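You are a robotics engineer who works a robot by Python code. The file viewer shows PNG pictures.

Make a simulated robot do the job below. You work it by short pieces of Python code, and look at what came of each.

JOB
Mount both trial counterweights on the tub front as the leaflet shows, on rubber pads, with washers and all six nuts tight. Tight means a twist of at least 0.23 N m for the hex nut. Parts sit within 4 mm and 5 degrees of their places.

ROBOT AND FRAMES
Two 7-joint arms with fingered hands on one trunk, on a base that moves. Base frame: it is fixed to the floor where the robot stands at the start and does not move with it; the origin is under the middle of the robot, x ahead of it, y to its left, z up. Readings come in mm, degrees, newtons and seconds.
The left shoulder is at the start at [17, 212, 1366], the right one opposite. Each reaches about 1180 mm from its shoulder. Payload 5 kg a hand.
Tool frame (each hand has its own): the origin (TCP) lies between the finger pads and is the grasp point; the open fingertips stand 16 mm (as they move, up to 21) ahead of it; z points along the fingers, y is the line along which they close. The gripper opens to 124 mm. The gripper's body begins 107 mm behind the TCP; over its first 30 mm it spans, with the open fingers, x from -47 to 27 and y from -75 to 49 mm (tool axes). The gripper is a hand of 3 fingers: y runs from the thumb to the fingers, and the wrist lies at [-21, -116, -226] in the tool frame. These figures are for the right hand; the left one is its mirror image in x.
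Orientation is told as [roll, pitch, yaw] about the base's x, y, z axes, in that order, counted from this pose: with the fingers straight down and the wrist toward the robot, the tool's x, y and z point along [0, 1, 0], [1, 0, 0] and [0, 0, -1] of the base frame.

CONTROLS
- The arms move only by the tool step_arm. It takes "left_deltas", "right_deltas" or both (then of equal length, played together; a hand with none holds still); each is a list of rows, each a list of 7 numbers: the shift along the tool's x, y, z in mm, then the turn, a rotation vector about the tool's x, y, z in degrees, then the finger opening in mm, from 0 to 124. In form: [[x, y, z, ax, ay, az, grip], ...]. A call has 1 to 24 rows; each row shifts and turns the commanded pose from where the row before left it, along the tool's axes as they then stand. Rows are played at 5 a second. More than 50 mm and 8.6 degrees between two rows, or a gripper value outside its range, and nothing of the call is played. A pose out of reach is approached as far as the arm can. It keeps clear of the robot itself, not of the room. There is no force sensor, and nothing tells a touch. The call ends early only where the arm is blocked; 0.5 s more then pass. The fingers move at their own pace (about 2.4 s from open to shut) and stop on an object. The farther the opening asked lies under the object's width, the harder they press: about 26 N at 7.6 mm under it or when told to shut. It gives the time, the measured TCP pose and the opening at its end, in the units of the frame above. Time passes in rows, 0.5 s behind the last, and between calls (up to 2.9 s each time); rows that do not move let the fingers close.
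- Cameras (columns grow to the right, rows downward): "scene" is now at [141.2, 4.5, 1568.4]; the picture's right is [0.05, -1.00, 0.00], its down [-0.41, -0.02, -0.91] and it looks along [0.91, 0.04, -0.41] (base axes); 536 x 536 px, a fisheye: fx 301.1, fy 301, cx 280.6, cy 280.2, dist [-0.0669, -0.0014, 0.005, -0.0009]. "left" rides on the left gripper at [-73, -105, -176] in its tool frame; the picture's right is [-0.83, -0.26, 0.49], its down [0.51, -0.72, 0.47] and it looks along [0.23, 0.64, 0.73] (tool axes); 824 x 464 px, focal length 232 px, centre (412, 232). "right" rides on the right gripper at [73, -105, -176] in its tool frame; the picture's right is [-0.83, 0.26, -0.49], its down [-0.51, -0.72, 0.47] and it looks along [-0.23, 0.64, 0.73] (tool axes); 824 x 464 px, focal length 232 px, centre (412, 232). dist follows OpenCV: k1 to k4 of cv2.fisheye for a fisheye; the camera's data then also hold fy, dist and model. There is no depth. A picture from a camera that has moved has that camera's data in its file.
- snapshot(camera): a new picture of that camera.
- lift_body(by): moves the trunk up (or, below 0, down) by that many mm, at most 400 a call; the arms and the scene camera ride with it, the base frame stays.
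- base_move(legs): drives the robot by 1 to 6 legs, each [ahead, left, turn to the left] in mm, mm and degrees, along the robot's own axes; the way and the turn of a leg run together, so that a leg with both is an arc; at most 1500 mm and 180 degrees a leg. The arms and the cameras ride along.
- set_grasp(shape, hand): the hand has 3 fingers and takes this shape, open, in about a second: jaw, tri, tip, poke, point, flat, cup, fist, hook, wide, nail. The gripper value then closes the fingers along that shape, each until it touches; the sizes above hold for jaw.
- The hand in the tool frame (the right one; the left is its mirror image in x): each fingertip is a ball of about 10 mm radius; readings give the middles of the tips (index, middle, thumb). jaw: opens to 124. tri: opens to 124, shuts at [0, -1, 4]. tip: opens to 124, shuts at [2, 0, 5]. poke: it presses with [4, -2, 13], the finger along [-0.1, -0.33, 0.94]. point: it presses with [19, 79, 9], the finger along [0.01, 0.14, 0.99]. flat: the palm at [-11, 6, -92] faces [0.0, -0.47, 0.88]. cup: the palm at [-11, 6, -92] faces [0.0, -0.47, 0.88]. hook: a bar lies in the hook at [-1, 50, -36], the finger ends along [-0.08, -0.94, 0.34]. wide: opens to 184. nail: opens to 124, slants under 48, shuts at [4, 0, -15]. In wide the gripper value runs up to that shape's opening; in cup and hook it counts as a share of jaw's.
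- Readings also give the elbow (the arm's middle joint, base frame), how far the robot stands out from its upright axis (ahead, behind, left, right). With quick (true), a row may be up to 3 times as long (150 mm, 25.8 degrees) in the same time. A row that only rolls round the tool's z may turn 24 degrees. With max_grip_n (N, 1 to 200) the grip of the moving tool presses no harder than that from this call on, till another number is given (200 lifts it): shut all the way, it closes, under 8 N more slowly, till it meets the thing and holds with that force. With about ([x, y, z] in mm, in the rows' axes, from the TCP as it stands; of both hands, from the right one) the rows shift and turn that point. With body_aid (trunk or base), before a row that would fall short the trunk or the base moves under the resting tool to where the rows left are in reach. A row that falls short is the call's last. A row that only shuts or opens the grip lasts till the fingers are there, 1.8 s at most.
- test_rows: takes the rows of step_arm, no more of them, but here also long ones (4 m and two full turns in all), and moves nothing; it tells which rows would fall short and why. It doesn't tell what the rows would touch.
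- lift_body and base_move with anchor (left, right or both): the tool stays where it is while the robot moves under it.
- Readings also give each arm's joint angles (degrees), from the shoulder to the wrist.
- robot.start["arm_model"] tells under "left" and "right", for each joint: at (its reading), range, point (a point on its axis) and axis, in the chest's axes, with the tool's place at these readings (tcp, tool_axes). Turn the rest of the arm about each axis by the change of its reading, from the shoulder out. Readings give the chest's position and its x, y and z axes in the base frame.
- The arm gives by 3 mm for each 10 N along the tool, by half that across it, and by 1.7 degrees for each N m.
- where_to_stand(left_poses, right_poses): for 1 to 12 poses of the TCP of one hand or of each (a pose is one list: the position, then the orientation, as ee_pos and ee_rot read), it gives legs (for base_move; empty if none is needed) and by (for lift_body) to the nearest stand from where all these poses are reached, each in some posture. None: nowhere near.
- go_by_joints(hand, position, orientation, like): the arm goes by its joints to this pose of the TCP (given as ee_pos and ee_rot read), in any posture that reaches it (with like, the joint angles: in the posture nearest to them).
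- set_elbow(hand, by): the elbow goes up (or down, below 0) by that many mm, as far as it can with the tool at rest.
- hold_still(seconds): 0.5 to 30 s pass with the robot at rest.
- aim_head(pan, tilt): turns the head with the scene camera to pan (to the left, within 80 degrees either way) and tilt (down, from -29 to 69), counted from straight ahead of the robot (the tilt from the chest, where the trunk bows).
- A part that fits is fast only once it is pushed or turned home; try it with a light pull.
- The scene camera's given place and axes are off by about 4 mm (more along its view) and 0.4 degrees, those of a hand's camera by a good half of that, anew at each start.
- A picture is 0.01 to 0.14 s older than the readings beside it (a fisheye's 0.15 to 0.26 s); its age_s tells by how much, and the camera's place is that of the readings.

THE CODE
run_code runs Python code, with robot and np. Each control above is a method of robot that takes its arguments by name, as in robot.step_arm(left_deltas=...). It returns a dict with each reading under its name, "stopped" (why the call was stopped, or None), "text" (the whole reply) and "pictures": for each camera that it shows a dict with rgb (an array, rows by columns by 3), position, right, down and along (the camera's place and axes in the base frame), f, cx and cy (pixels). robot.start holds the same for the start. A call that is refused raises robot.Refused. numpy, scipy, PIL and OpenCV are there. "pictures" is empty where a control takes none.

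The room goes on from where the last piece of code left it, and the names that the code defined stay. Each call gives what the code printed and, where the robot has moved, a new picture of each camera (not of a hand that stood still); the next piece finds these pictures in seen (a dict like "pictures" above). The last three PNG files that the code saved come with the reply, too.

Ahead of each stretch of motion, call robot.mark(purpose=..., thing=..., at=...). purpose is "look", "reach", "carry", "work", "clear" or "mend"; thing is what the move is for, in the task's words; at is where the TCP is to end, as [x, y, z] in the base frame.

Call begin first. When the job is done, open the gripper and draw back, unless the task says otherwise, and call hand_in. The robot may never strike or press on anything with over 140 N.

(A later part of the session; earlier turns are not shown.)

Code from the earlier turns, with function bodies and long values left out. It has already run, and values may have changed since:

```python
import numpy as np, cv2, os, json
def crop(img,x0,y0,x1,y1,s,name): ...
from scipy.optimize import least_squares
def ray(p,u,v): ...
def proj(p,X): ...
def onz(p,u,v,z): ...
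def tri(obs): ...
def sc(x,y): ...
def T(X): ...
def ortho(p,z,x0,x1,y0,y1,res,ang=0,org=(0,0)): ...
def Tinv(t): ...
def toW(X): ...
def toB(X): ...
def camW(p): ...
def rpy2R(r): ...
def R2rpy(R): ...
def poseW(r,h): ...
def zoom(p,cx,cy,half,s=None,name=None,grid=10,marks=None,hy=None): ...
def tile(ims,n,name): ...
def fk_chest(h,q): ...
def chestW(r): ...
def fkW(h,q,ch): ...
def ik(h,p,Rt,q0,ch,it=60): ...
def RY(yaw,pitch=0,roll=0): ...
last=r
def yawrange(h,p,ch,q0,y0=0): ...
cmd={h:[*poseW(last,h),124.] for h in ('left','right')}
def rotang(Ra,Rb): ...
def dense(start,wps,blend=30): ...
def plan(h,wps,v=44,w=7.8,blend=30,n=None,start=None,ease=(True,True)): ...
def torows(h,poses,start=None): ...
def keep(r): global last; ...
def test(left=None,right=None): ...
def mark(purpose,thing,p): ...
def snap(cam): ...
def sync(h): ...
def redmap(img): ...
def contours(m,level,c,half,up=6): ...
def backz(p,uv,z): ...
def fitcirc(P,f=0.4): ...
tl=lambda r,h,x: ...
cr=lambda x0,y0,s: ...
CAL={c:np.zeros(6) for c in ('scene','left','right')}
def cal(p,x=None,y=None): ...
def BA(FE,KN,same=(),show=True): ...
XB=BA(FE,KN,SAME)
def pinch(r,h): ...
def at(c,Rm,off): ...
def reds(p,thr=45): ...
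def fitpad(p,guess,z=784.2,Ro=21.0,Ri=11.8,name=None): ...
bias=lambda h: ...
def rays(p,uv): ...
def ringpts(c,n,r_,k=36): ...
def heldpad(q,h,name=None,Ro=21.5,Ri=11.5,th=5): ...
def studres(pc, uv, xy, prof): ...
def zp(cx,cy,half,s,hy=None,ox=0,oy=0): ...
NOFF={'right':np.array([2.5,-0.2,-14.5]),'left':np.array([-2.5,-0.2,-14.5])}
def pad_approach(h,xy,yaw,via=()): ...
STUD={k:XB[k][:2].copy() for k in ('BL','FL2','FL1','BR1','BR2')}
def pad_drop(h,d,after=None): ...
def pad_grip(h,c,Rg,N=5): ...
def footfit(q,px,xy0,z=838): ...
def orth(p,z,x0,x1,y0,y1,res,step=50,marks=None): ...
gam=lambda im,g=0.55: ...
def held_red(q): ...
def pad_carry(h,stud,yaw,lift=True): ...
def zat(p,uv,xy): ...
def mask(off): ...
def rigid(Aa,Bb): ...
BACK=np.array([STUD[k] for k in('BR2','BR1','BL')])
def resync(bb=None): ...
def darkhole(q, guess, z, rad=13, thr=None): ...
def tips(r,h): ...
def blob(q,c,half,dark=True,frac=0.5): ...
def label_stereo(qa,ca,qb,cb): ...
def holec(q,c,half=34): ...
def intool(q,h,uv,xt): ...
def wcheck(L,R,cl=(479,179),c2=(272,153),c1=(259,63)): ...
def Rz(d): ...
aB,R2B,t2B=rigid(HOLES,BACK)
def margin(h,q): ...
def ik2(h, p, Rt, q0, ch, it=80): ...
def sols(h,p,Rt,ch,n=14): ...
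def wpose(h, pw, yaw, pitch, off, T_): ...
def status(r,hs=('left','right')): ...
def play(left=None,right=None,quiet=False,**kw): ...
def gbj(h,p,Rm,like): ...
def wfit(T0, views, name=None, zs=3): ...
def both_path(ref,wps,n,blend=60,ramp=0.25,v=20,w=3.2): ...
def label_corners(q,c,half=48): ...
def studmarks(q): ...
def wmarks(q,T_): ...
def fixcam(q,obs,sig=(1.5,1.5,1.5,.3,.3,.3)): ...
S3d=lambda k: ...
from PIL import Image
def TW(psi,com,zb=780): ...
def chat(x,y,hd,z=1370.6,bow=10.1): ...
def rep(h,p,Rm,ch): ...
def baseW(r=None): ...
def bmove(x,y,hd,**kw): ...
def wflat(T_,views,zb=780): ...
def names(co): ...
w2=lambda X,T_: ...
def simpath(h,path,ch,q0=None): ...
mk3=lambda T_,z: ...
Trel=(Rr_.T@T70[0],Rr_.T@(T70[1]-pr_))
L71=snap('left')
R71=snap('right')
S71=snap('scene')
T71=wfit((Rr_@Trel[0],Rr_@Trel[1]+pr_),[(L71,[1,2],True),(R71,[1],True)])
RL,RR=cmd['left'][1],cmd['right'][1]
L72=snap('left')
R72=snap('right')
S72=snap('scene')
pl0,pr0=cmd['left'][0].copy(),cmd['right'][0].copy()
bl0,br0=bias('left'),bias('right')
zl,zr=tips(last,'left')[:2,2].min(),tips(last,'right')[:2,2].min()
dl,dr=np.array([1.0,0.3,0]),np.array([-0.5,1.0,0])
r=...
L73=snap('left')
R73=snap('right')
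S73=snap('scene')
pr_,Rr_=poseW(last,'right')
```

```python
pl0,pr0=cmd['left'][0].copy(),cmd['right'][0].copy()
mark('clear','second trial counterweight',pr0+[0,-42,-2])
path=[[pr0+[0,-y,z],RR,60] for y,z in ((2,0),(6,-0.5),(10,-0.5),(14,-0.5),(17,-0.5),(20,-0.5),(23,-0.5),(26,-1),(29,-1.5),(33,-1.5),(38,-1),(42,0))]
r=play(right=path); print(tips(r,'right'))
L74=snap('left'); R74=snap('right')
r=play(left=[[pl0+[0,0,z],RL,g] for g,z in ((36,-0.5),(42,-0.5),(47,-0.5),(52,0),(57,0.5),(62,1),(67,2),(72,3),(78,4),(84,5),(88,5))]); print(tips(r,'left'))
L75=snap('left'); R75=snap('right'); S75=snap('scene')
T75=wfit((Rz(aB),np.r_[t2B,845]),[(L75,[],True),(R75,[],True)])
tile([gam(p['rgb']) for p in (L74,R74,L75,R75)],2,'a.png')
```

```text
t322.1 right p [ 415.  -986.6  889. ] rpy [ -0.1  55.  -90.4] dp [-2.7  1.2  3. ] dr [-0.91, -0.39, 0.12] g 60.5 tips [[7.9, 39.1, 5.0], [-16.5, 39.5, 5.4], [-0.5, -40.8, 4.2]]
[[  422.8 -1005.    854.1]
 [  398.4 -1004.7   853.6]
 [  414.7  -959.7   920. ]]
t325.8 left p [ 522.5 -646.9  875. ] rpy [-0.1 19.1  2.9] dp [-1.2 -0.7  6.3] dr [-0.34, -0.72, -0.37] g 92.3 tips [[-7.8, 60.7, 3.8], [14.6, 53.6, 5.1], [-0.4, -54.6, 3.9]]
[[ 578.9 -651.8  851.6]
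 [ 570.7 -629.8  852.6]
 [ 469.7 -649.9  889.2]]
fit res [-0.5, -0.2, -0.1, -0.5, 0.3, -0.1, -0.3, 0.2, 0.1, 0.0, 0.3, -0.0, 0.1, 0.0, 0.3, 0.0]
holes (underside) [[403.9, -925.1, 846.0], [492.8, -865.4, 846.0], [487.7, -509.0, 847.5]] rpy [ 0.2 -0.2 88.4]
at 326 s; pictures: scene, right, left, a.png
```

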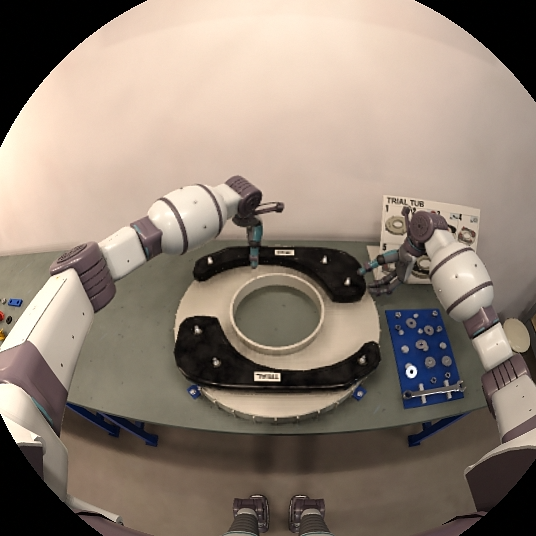

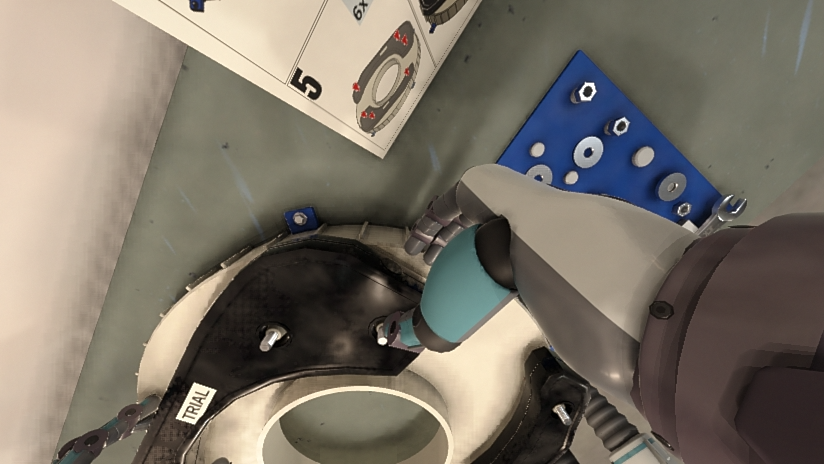

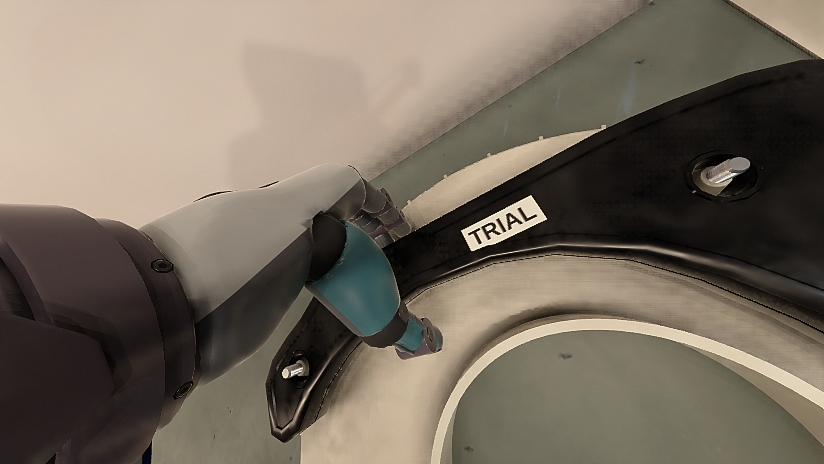

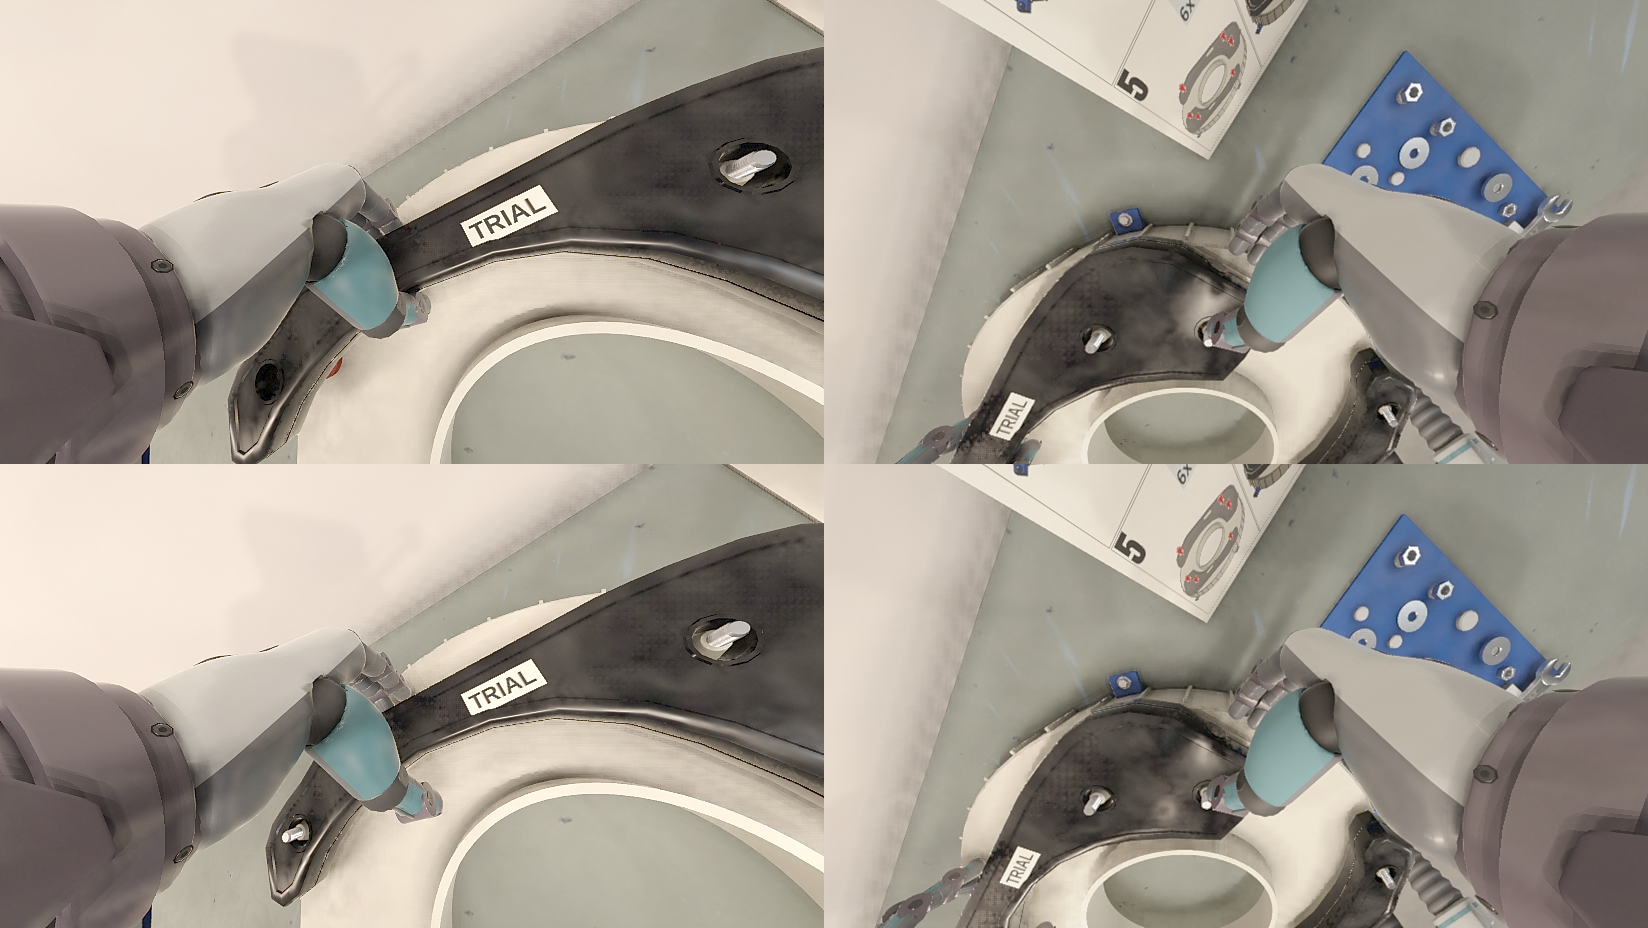

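```python
up=np.array([0,0,1.])
def smk(q,k,zs=((899.6,5),(885,13))): return proj(cal(q),np.vstack([ringpts(np.array([*STUD[k],z]),up,r_,16) for z,r_ in zs]))
def zs_(q,k,half=40,s=8,g=0.55,mk=True):
    c=proj(cal(q),np.array([*STUD[k],890.])); c=np.ravel(c); return gam(zoom(q,c[0],c[1],half,s,marks=smk(q,k) if mk else None),g)
tile([zs_(L75,'BR1',50,6),zs_(L75,'BL',30,10),zs_(R75,'BR1',30,10),zs_(R75,'BR2',30,10),zs_(S75,'BR2',15,20),zs_(S75,'BR1',15,20)],3,'a.png')
tile([zs_(S75,k,15,20) for k in ('BL','FL2','FL1','FR')]+[zs_(R75,'FR',30,10)],3,'b.png')
```

```text
at 326 s; pictures: a.png, b.png
```

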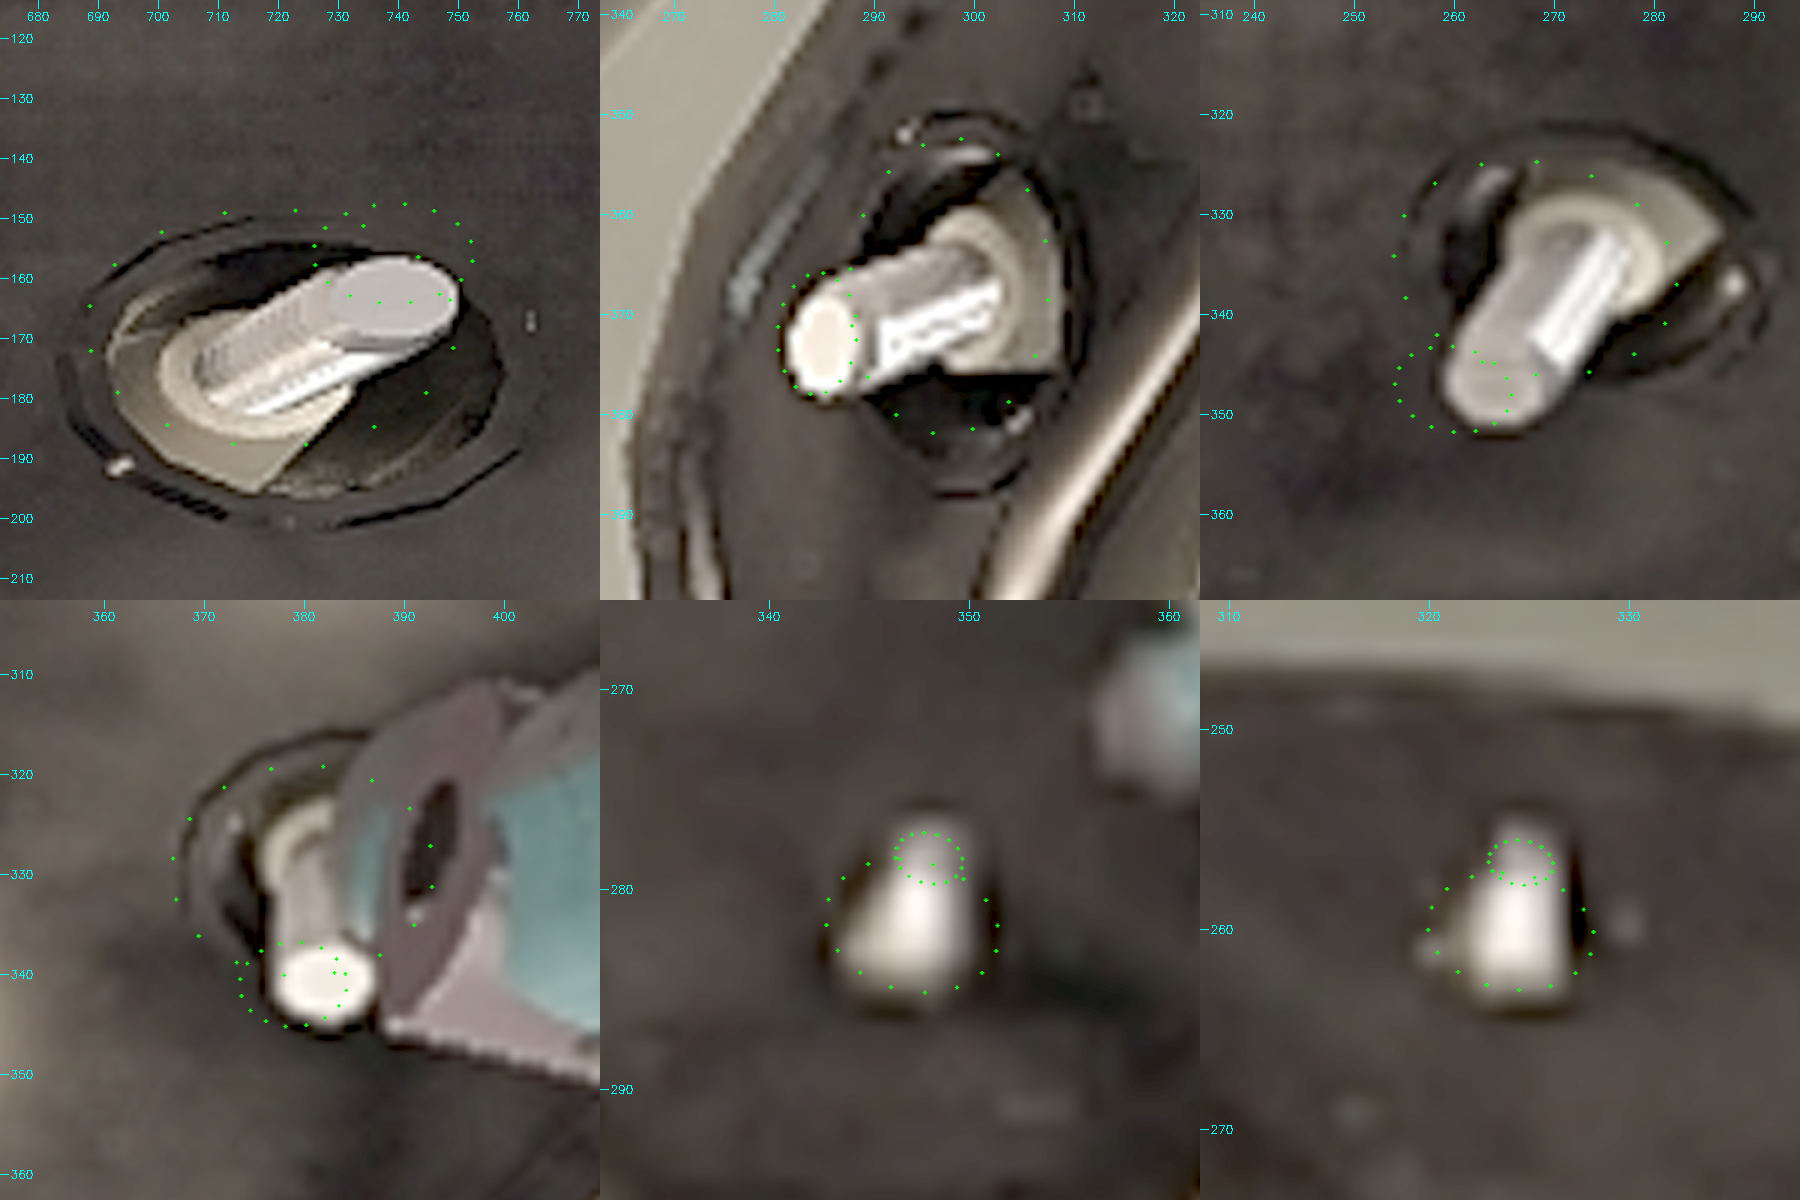

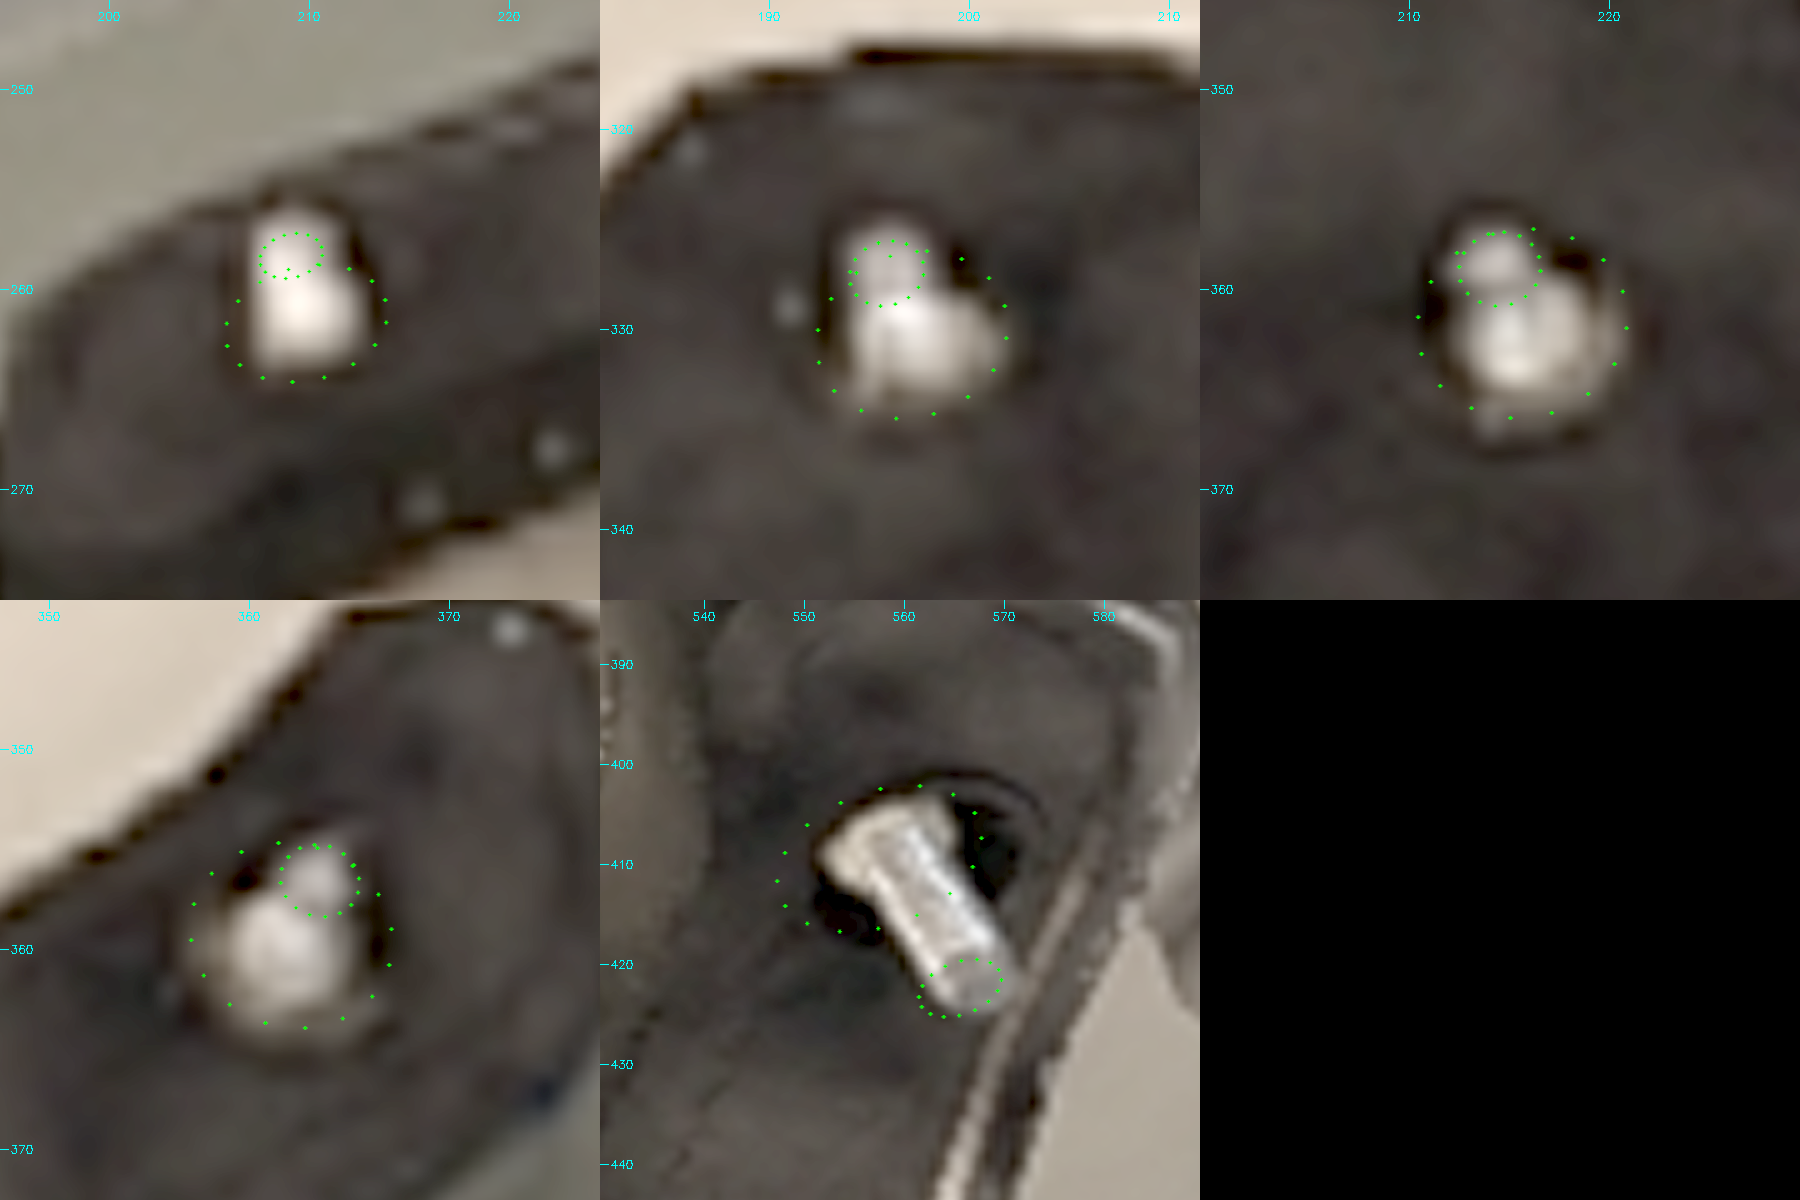

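```python
cl,cr_=cal(L75),cal(R75)
print('tip',tri([(cl,738.5,164.2),(cr_,264.3,346.8)]))
print('boss',tri([(cl,716.3,175.7),(cr_,272.8,334.0)]))
print('hole',tri([(cl,724,175.3),(cr_,273,335.3)]))
print('BL tip',onz(cl,285.2,373.2,899.6),'boss',[onz(cl,299.5,367.5,z).round(1).tolist() for z in (881,883,885)],'hole',onz(cl,299,369.3,885))
print('BR2 tip',onz(cr_,381.7,340.8,899.6),'boss',onz(cr_,382,329,883),'hole',onz(cr_,381.5,329.5,885))
print('FR tip',onz(cr_,566.3,421.8,899.6),'hole',onz(cr_,561,410.5,885))
print(STUD)
```

```text
tip (array([ 493.6, -863.8,  896.7]), [array([-0.7, -0.6]), array([0.5, 0.2])])
boss (array([ 493.8, -864.1,  881. ]), [array([-0.5, -0.5]), array([0.4, 0.1])])
hole (array([ 492.5, -865.3,  883.3]), [array([-1.1, -1.1]), array([0.8, 0.3])])
BL tip [ 487.3 -510.5  899.6] boss [[487.5, -507.8, 881.0], [487.4, -510.0, 883.0], [487.4, -512.2, 885.0]] hole [ 486.  -511.2  885. ]
BR2 tip [ 405.3 -926.3  899.6] boss [ 405.3 -925.1  883. ] hole [ 406.3 -925.9  885. ]
FR tip [ 154.  -931.6  899.6] hole [ 148.6 -931.4  885. ]
{'BL': array([ 488.7, -509.5]), 'FL2': array([ 236.8, -514.2]), 'FL1': array([ 148.3, -574.8]), 'BR1': array([ 497. , -864.6]), 'BR2': array([ 407.5, -924.8]), 'FR': array([ 154.2, -930.5])}
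at 326 s; pictures: none, as the robot has not moved
```

```python
print({k:np.round(v,1).tolist() for k,v in XB.items()})
mk=[v[:2] for v in XB.values()]
Image.fromarray(np.hstack([orth(p,792,30,400,-1300,-1040,0.45,step=25,marks=mk) for p in (R73,R72,S75)])).save('a.png')
```

```text
{'pad1': [40.0, -102.5, 784.1], 'pad2': [104.8, -184.7, 784.2], 'pad3': [60.3, -287.4, 784.1], 'pad4': [217.0, -349.8, 784.2], 'corner_fl': [-1.4, -2.1, 775.7], 'corner_bl': [714.1, -3.0, 775.8], 'hole1': [222.4, -105.5, 858.0], 'hole2': [284.3, -192.4, 858.2], 'hole3': [640.9, -177.7, 858.3], 'clamp': [101.5, -499.2, 787.3], 'BL': [489.2, -509.7, 899.6], 'FL2': [238.1, -514.7, 899.6], 'FL1': [149.1, -574.3, 899.6], 'BR1': [498.0, -864.1, 899.6], 'BR2': [408.1, -924.5, 899.6], 'matBL': [377.0, -1065.9, 784.0], 'N1': [347.3, -1099.5, 801.0], 'N2': [305.3, -1091.6, 793.6], 'pa': [286.8, -1099.6, 792.1], 'pb': [346.8, -1169.4, 792.1], 'pc': [286.5, -1169.7, 792.0], 'W1': [320.1, -1144.9, 789.3], 'W2': [289.4, -1203.8, 789.3], 'N4': [286.7, -1239.5, 801.1], 'pd': [226.8, -1099.4, 791.9], 'W3': [236.3, -1156.6, 795.7], 'pe': [226.5, -1239.4, 791.8], 'N3': [345.5, -1240.5, 801.1], 'W4': [147.9, -1102.0, 795.7], 'W5': [171.9, -1172.0, 798.0], 'W6': [167.3, -1233.6, 798.8], 'N5': [113.4, -1172.2, 793.6], 'N6': [122.5, -1227.4, 793.6], 'matBR': [376.4, -1274.3, 784.0], 'matFR': [41.6, -1274.2, 784.0], 'pad5': [394.2, -1384.9, 784.2], 'pad6': [44.5, -1359.2, 784.2], 'leafTL': [644.8, -1064.3, 1045.9]}
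at 326 s; pictures: a.png
```

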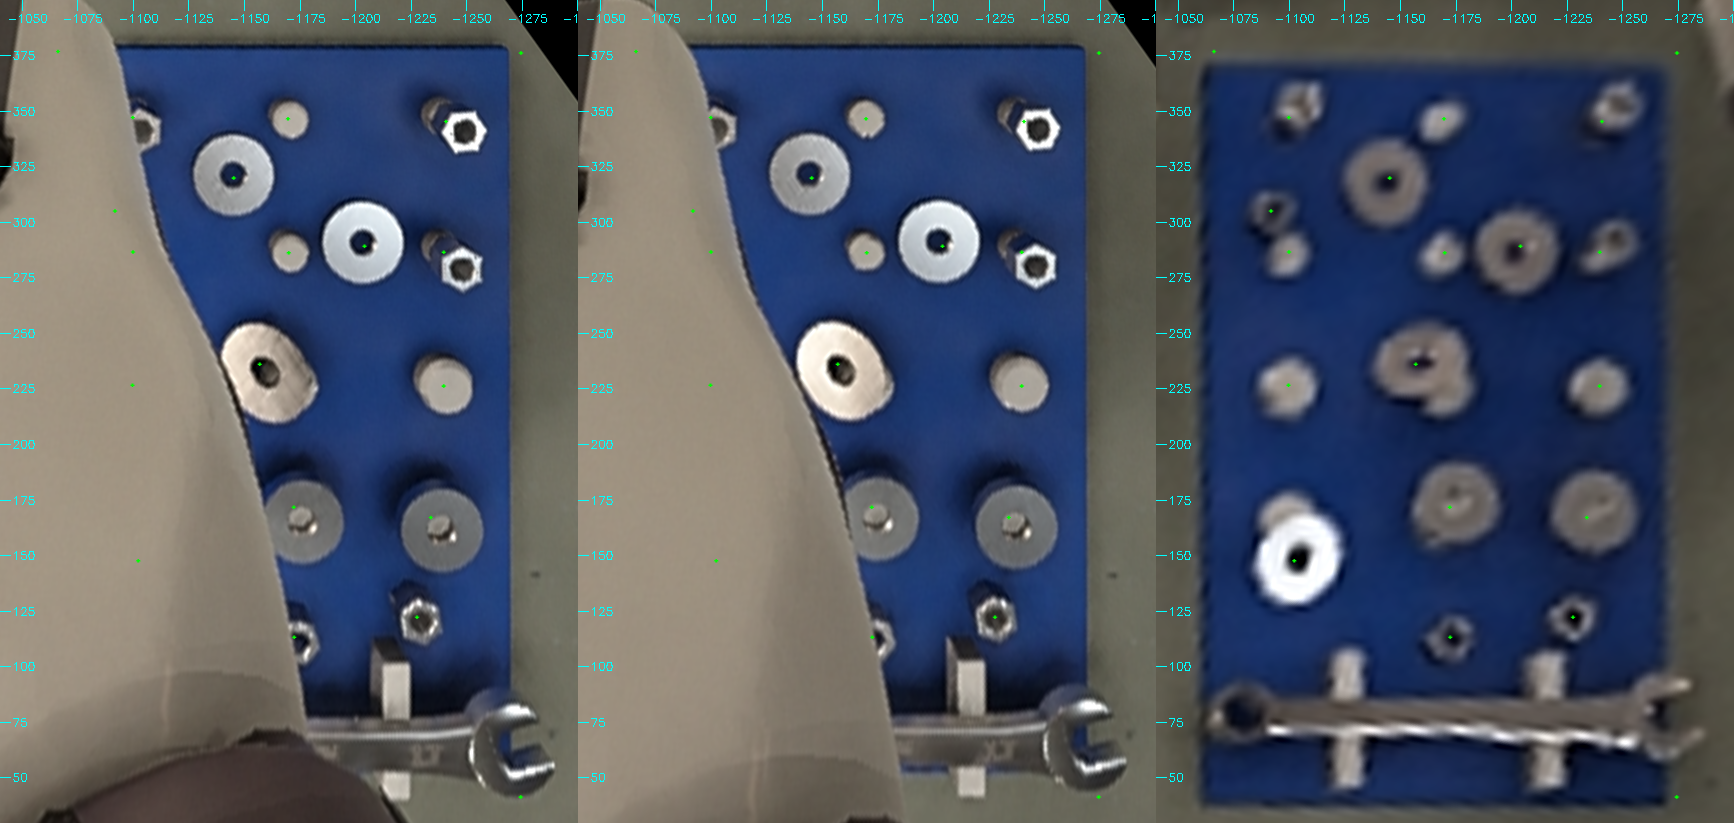

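```python
Rg=RY(35,-1); hov=at([167.3,-1233.6,860],Rg,NOFF['right'])
mark('reach','washer',at([167.3,-1233.6,794.5],Rg,NOFF['right']))
pl0,pr0=cmd['left'][0].copy(),cmd['right'][0].copy()
pr=plan('right',[(pr0+[-8,-22,62],RY(-85,50),70),(hov+[30,30,85],RY(20,3),100),(hov,Rg,110)],blend=60,w=8.2)
pl=plan('left',[(pl0+[0,0,85],RY(3,15),88),(np.array([300,-290,965.]),RY(-40,0),88)],blend=60,n=len(pr))
t=test(left=pl,right=pr)
if 'every row is in reach' in t['text']:
    r=play(left=pl,right=pr); print(r['left_joint angles'],r['right_joint angles'])
    r=robot.set_grasp(shape='nail',hand='right'); keep(r); cmd['right'][2]=124; status(r,['right'])
    R76=snap('right'); L76=snap('left'); S76=snap('scene')
    Image.fromarray(orth(R76,794,80,380,-1300,-1050,0.3,step=25,marks=mk)).save('a.png')
```

```text
19 rows: every row is in reach
left fingertips at the last pose, as now bent (base frame): [[1026.0, -134.0, 963.0], [1019.0, -111.0, 962.0], [910.0, -128.0, 962.0]]
right fingertips at the last pose, as now bent (base frame): [[1490.0, -889.0, 847.0], [1513.0, -893.0, 847.0], [1478.0, -968.0, 847.0]]
t330.9 left p [ 298.5 -290.7  965.4] rpy [  0.1  -0.5 -40.1] dp [-1.5 -0.7  0.4] dr [-0.25, -0.45, -0.1] g 89.8 tips [[-8.0, 53.8, 5.0], [14.6, 53.6, 5.1], [-0.4, -54.6, 3.9]]
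t330.9 right p [  169.2 -1235.4   851.3] rpy [-0.8 -1.2 35. ] dp [0.1 0.  5.8] dr [-0.54, -0.62, -0.02] g 111.0 tips [[8.7, 65.6, 5.2], [-15.9, 64.9, 5.2], [0.1, -65.6, 4.3]]
[64.7, 80.0, -71.3, 104.7, 94.3, -40.0, -23.5] [2.6, 91.6, -32.6, 108.4, 103.2, -15.3, -35.6]
t331.8 right p [  169.1 -1235.4   851.4] rpy [-0.9 -1.2 35. ] dp [0.  0.  5.9] dr [-0.62, -0.68, -0.02] g 122.2 tips [[0.5, 69.3, 3.7], [-12.6, -4.3, -53.6], [0.5, -71.6, 1.7]]
at 332 s; pictures: scene, right, left, a.png
```

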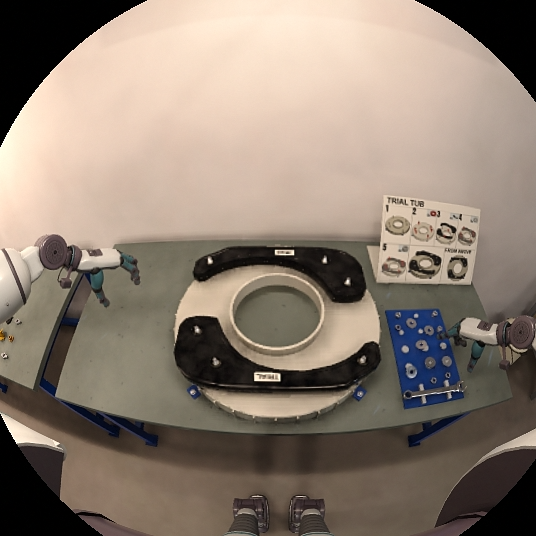

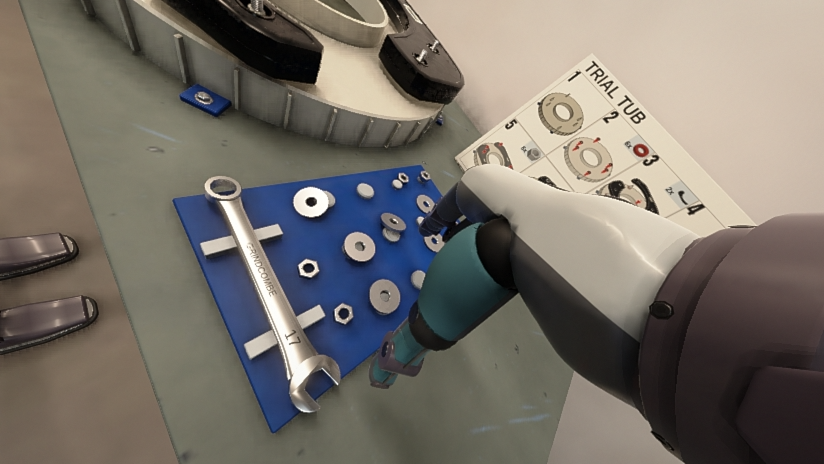

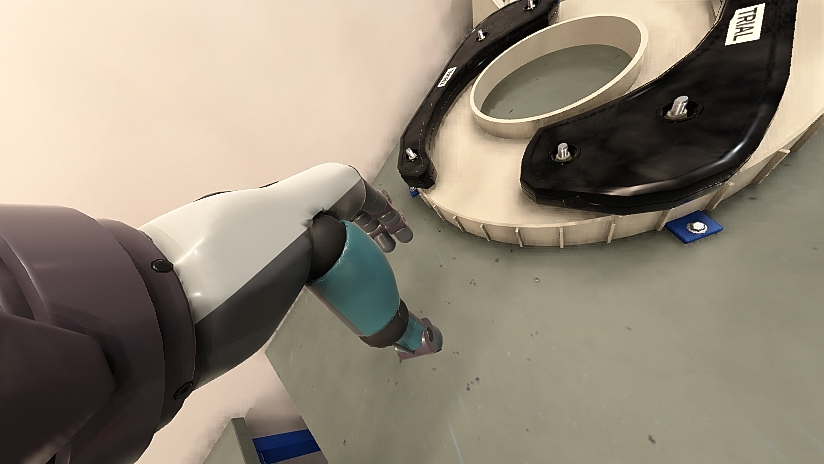

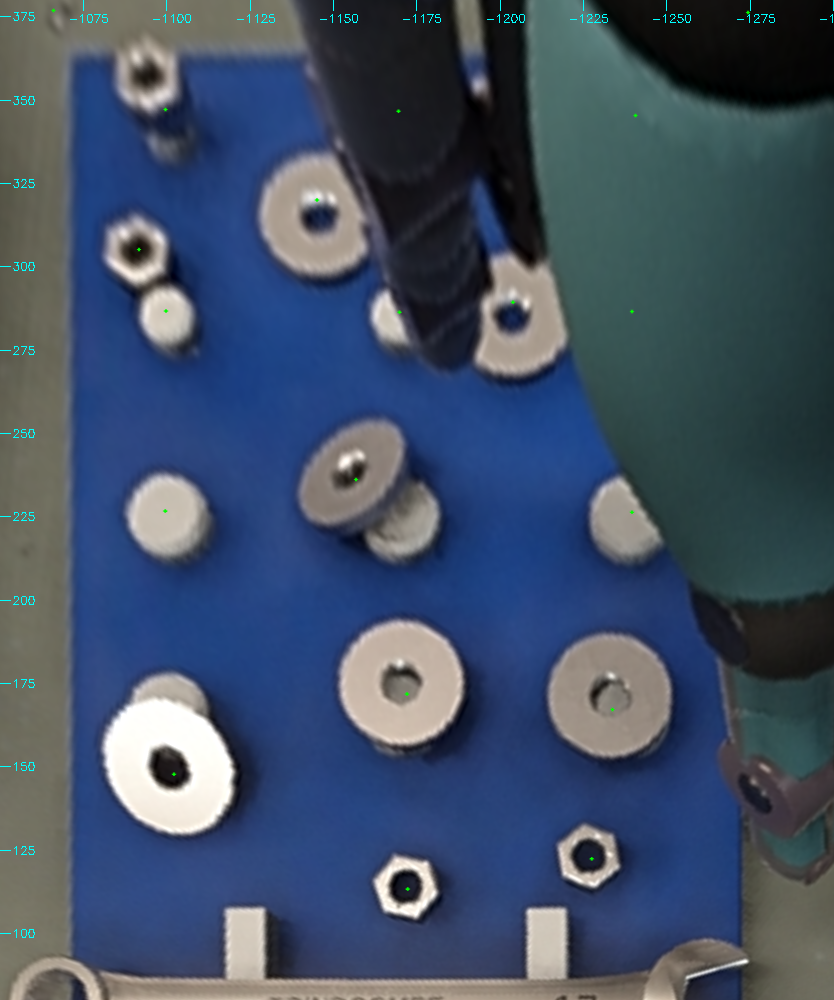

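```python
resync()
tile([zoom(R76,385,297,25,12),zoom(R76,358,247,25,12),zoom(R76,312,202,25,12),zoom(R76,392,226,25,12),zoom(R76,308,268,25,12),zoom(R76,343,313,25,12)],3,'a.png')
print(CAL)
```

```text
{'scene': array([ 0.8, -2. ,  3.3, -0.2,  0.1, -0.2]), 'left': array([ 1.5,  2.7, -1. ,  0. ,  0.1, -0. ]), 'right': array([ 1.6, -1.6,  1.6, -0. ,  0.1, -0.1])}
at 332 s; pictures: a.png
```

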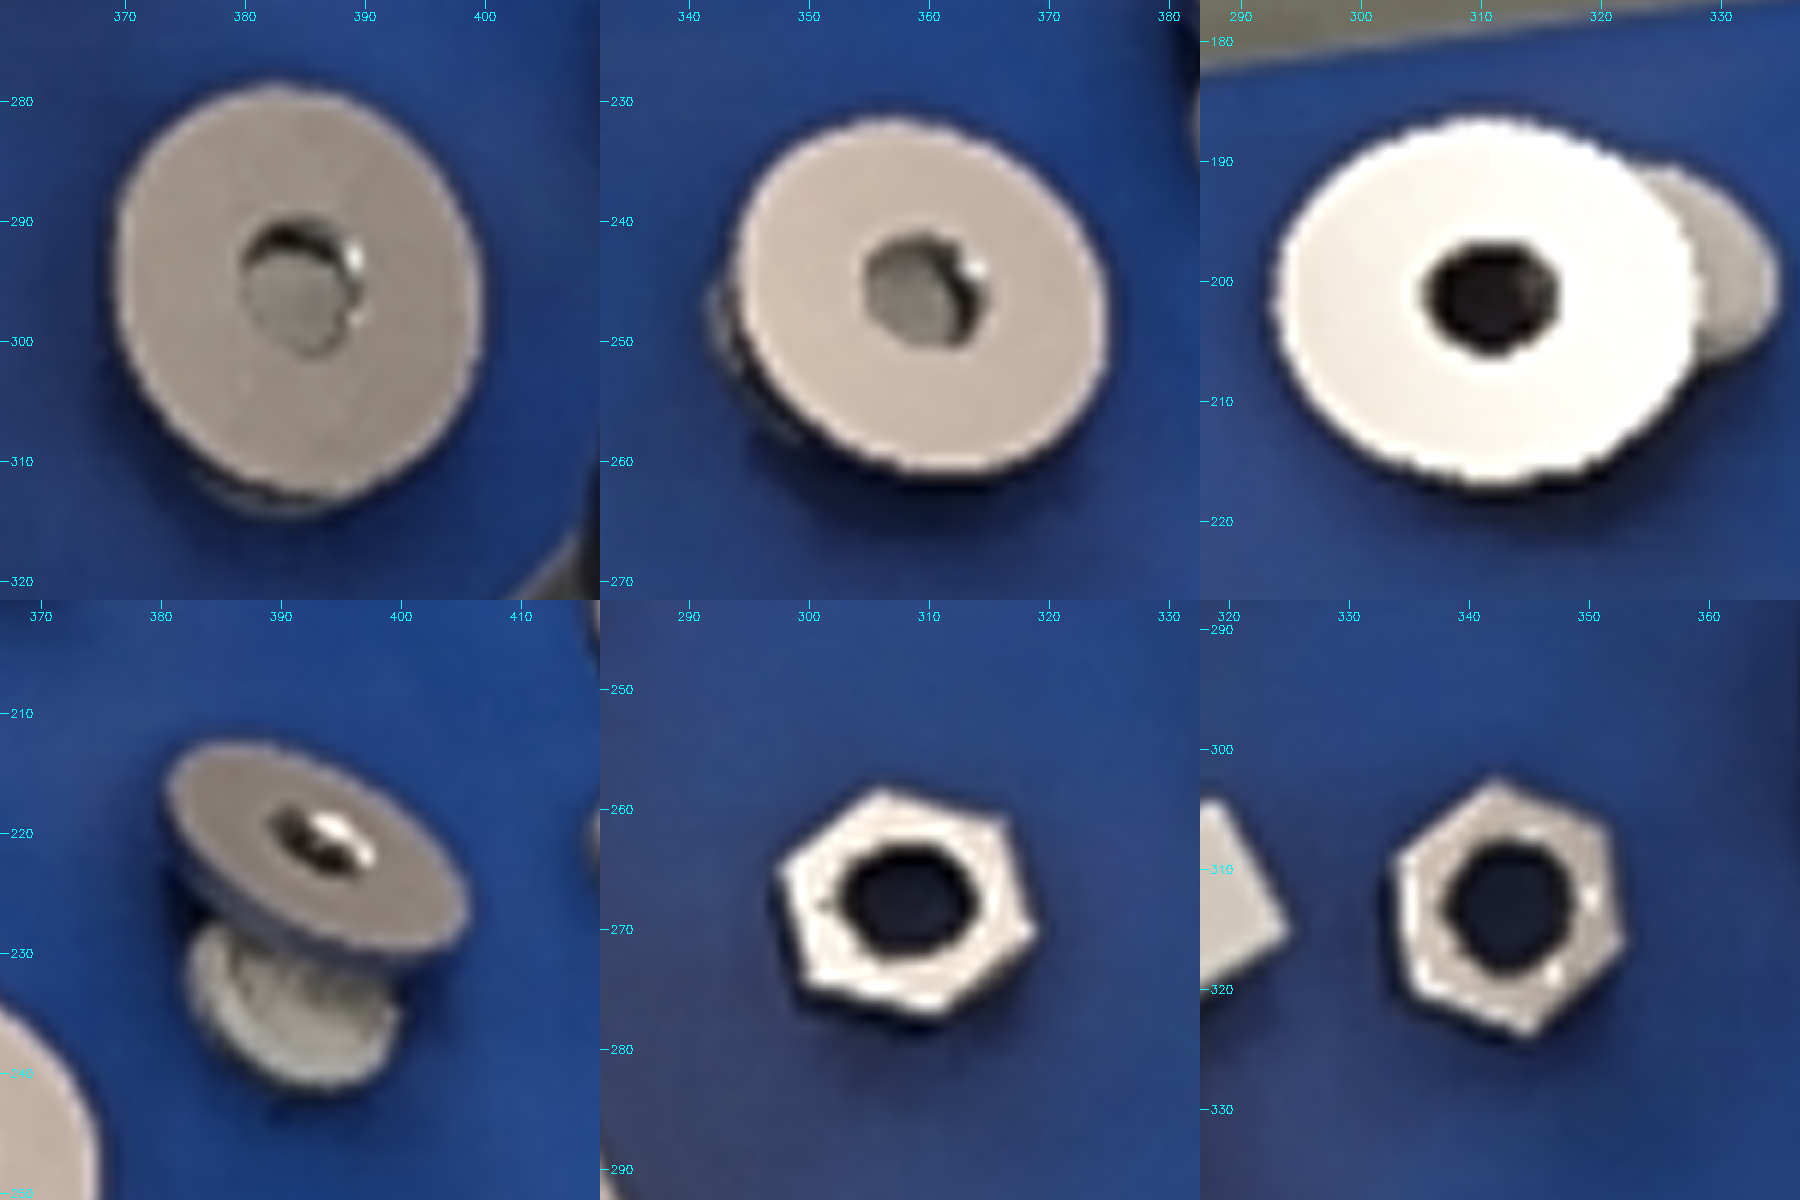

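```python
from scipy.ndimage import map_coordinates, gaussian_filter
def nvec(a,b): n=np.array([a,b,1.]); return n/np.linalg.norm(n)
def edges_on(img,U,N,rng_=3.0,sign=-1,minq=6):
    s=np.arange(-rng_-1,rng_+1.01,0.125); P=U[:,None,:]+N[:,None,:]*s[None,:,None]
    pr=map_coordinates(img,[P[...,1],P[...,0]],order=3,mode='nearest',prefilter=False)
    d=(pr[:,8:]-pr[:,:-8]); s2=s[4:-4]; d=np.abs(d) if sign==0 else d*sign
    d=d*np.exp(-(s2/(1.6*rng_))**2)
    i=d.argmax(1); ok=(i>1)&(i<len(s2)-2)&(d.max(1)>minq)
    return U+N*s2[i][:,None],ok
def chan(q,mode):
    f=q['rgb'].astype(float); return {'r':f[...,0],'l':f.mean(-1)}[mode]
def ringfit(views,c0,n0=(0,0),rings=((18.3,-1),),sig=(5,5,5,.3,.3),freeR=False,mode='r',k=72,skip=None,quiet=False,rngs=(4,2.5,1.5,1.2)):
    x=np.r_[c0,n0,[r_[0] for r_ in rings]].astype(float); x0=x.copy(); V=[(cal(q),chan(q,mode),q) for q in views]
    def pts(x,pc,j):
        n=nvec(x[3],x[4]); U=proj(pc,ringpts(x[:3],n,x[5+j],k)); T_=np.roll(U,-1,0)-np.roll(U,1,0); N=np.c_[T_[:,1],-T_[:,0]]; N/=np.linalg.norm(N,axis=1)[:,None]
        return U,N*np.sign(((U-U.mean(0))*N).sum(1))[:,None]
    for rg in rngs:
        E=[]
        for pc,img,q in V:
            for j,(r_,sg) in enumerate(rings):
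                U,N=pts(x,pc,j); P,ok=edges_on(img,U,N,rg,sg)
                if skip is not None: ok&=~skip(q,U)
                E.append((pc,j,P,N,ok))
        def res(x):
            e=np.concatenate([((pts(x,pc,j)[0]-P)*N).sum(1)[ok] for pc,j,P,N,ok in E])
            return np.r_[np.sign(e)*np.sqrt(np.log1p((e/0.35)**2))*0.5,(x[:5]-x0[:5])/sig,(x[5:]-x0[5:])/(3 if freeR else 0.01)]
        x=least_squares(res,x).x
    e=np.concatenate([((pts(x,pc,j)[0]-P)*N).sum(1)[ok] for pc,j,P,N,ok in E]); n=nvec(x[3],x[4])
    if not quiet: print('c',np.round(x[:3],2).tolist(),'tilt',round(np.degrees(np.arccos(n[2])),1),'toward',round(np.degrees(np.arctan2(n[1],n[0]))),'R',np.round(x[5:],2).tolist(),'inl',(abs(e)<0.5).sum(),'/',len(e),'med',round(np.median(abs(e)),2))
    return x[:3],n,x[5:]
def rmk(q,c,n,rs=(18.3,6)): return proj(cal(q),np.vstack([ringpts(c,n,r_,36 if r_>9 else 12) for r_ in rs]))
WF={}
for k_,vs in (('W6',[R76,R73,R72]),('W5',[R76,R71]),('W1',[R76,R73,R72]),('W2',[R76,R73,R72])):
    print(k_); WF[k_]=ringfit(vs,XB[k_],rings=((18.3,-1),),freeR=True)
print('W3'); WF['W3']=ringfit([R76,R72,R71],XB['W3'],n0=(0.2,0.3),freeR=True)
print('W4'); WF['W4']=ringfit([R76],XB['W4'],n0=(-0.3,0),sig=(5,5,1,.3,.3),freeR=True)
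print('hole'); ringfit([R76],WF['W4'][0],n0=WF['W4'][1][:2]/WF['W4'][1][2],rings=((18.3,-1),(6,1)),sig=(5,5,1,.3,.3),freeR=True)
tile([zoom(R76,*proj(cal(R76),WF[k_][0]),25,12,marks=rmk(R76,*WF[k_][:2])) for k_ in WF],3,'a.png')
```

```text
W6
c [169.23, -1233.18, 798.32] tilt 0.6 toward -83 R [18.13] inl 184 / 216 med 0.2
W5
c [172.51, -1171.8, 798.84] tilt 1.2 toward 0 R [18.38] inl 108 / 108 med 0.1
W1
c [320.5, -1145.01, 790.31] tilt 0.7 toward -124 R [18.24] inl 196 / 213 med 0.2
W2
c [289.88, -1203.73, 790.07] tilt 1.0 toward 57 R [18.21] inl 178 / 190 med 0.21
W3
c [236.88, -1156.36, 796.43] tilt 21.8 toward 55 R [18.44] inl 193 / 207 med 0.19
W4
c [148.85, -1101.67, 795.68] tilt 20.2 toward -167 R [18.19] inl 71 / 72 med 0.06
hole
c [148.89, -1101.62, 795.68] tilt 20.5 toward -168 R [18.22, 5.7] inl 143 / 144 med 0.06
at 332 s; pictures: a.png
```

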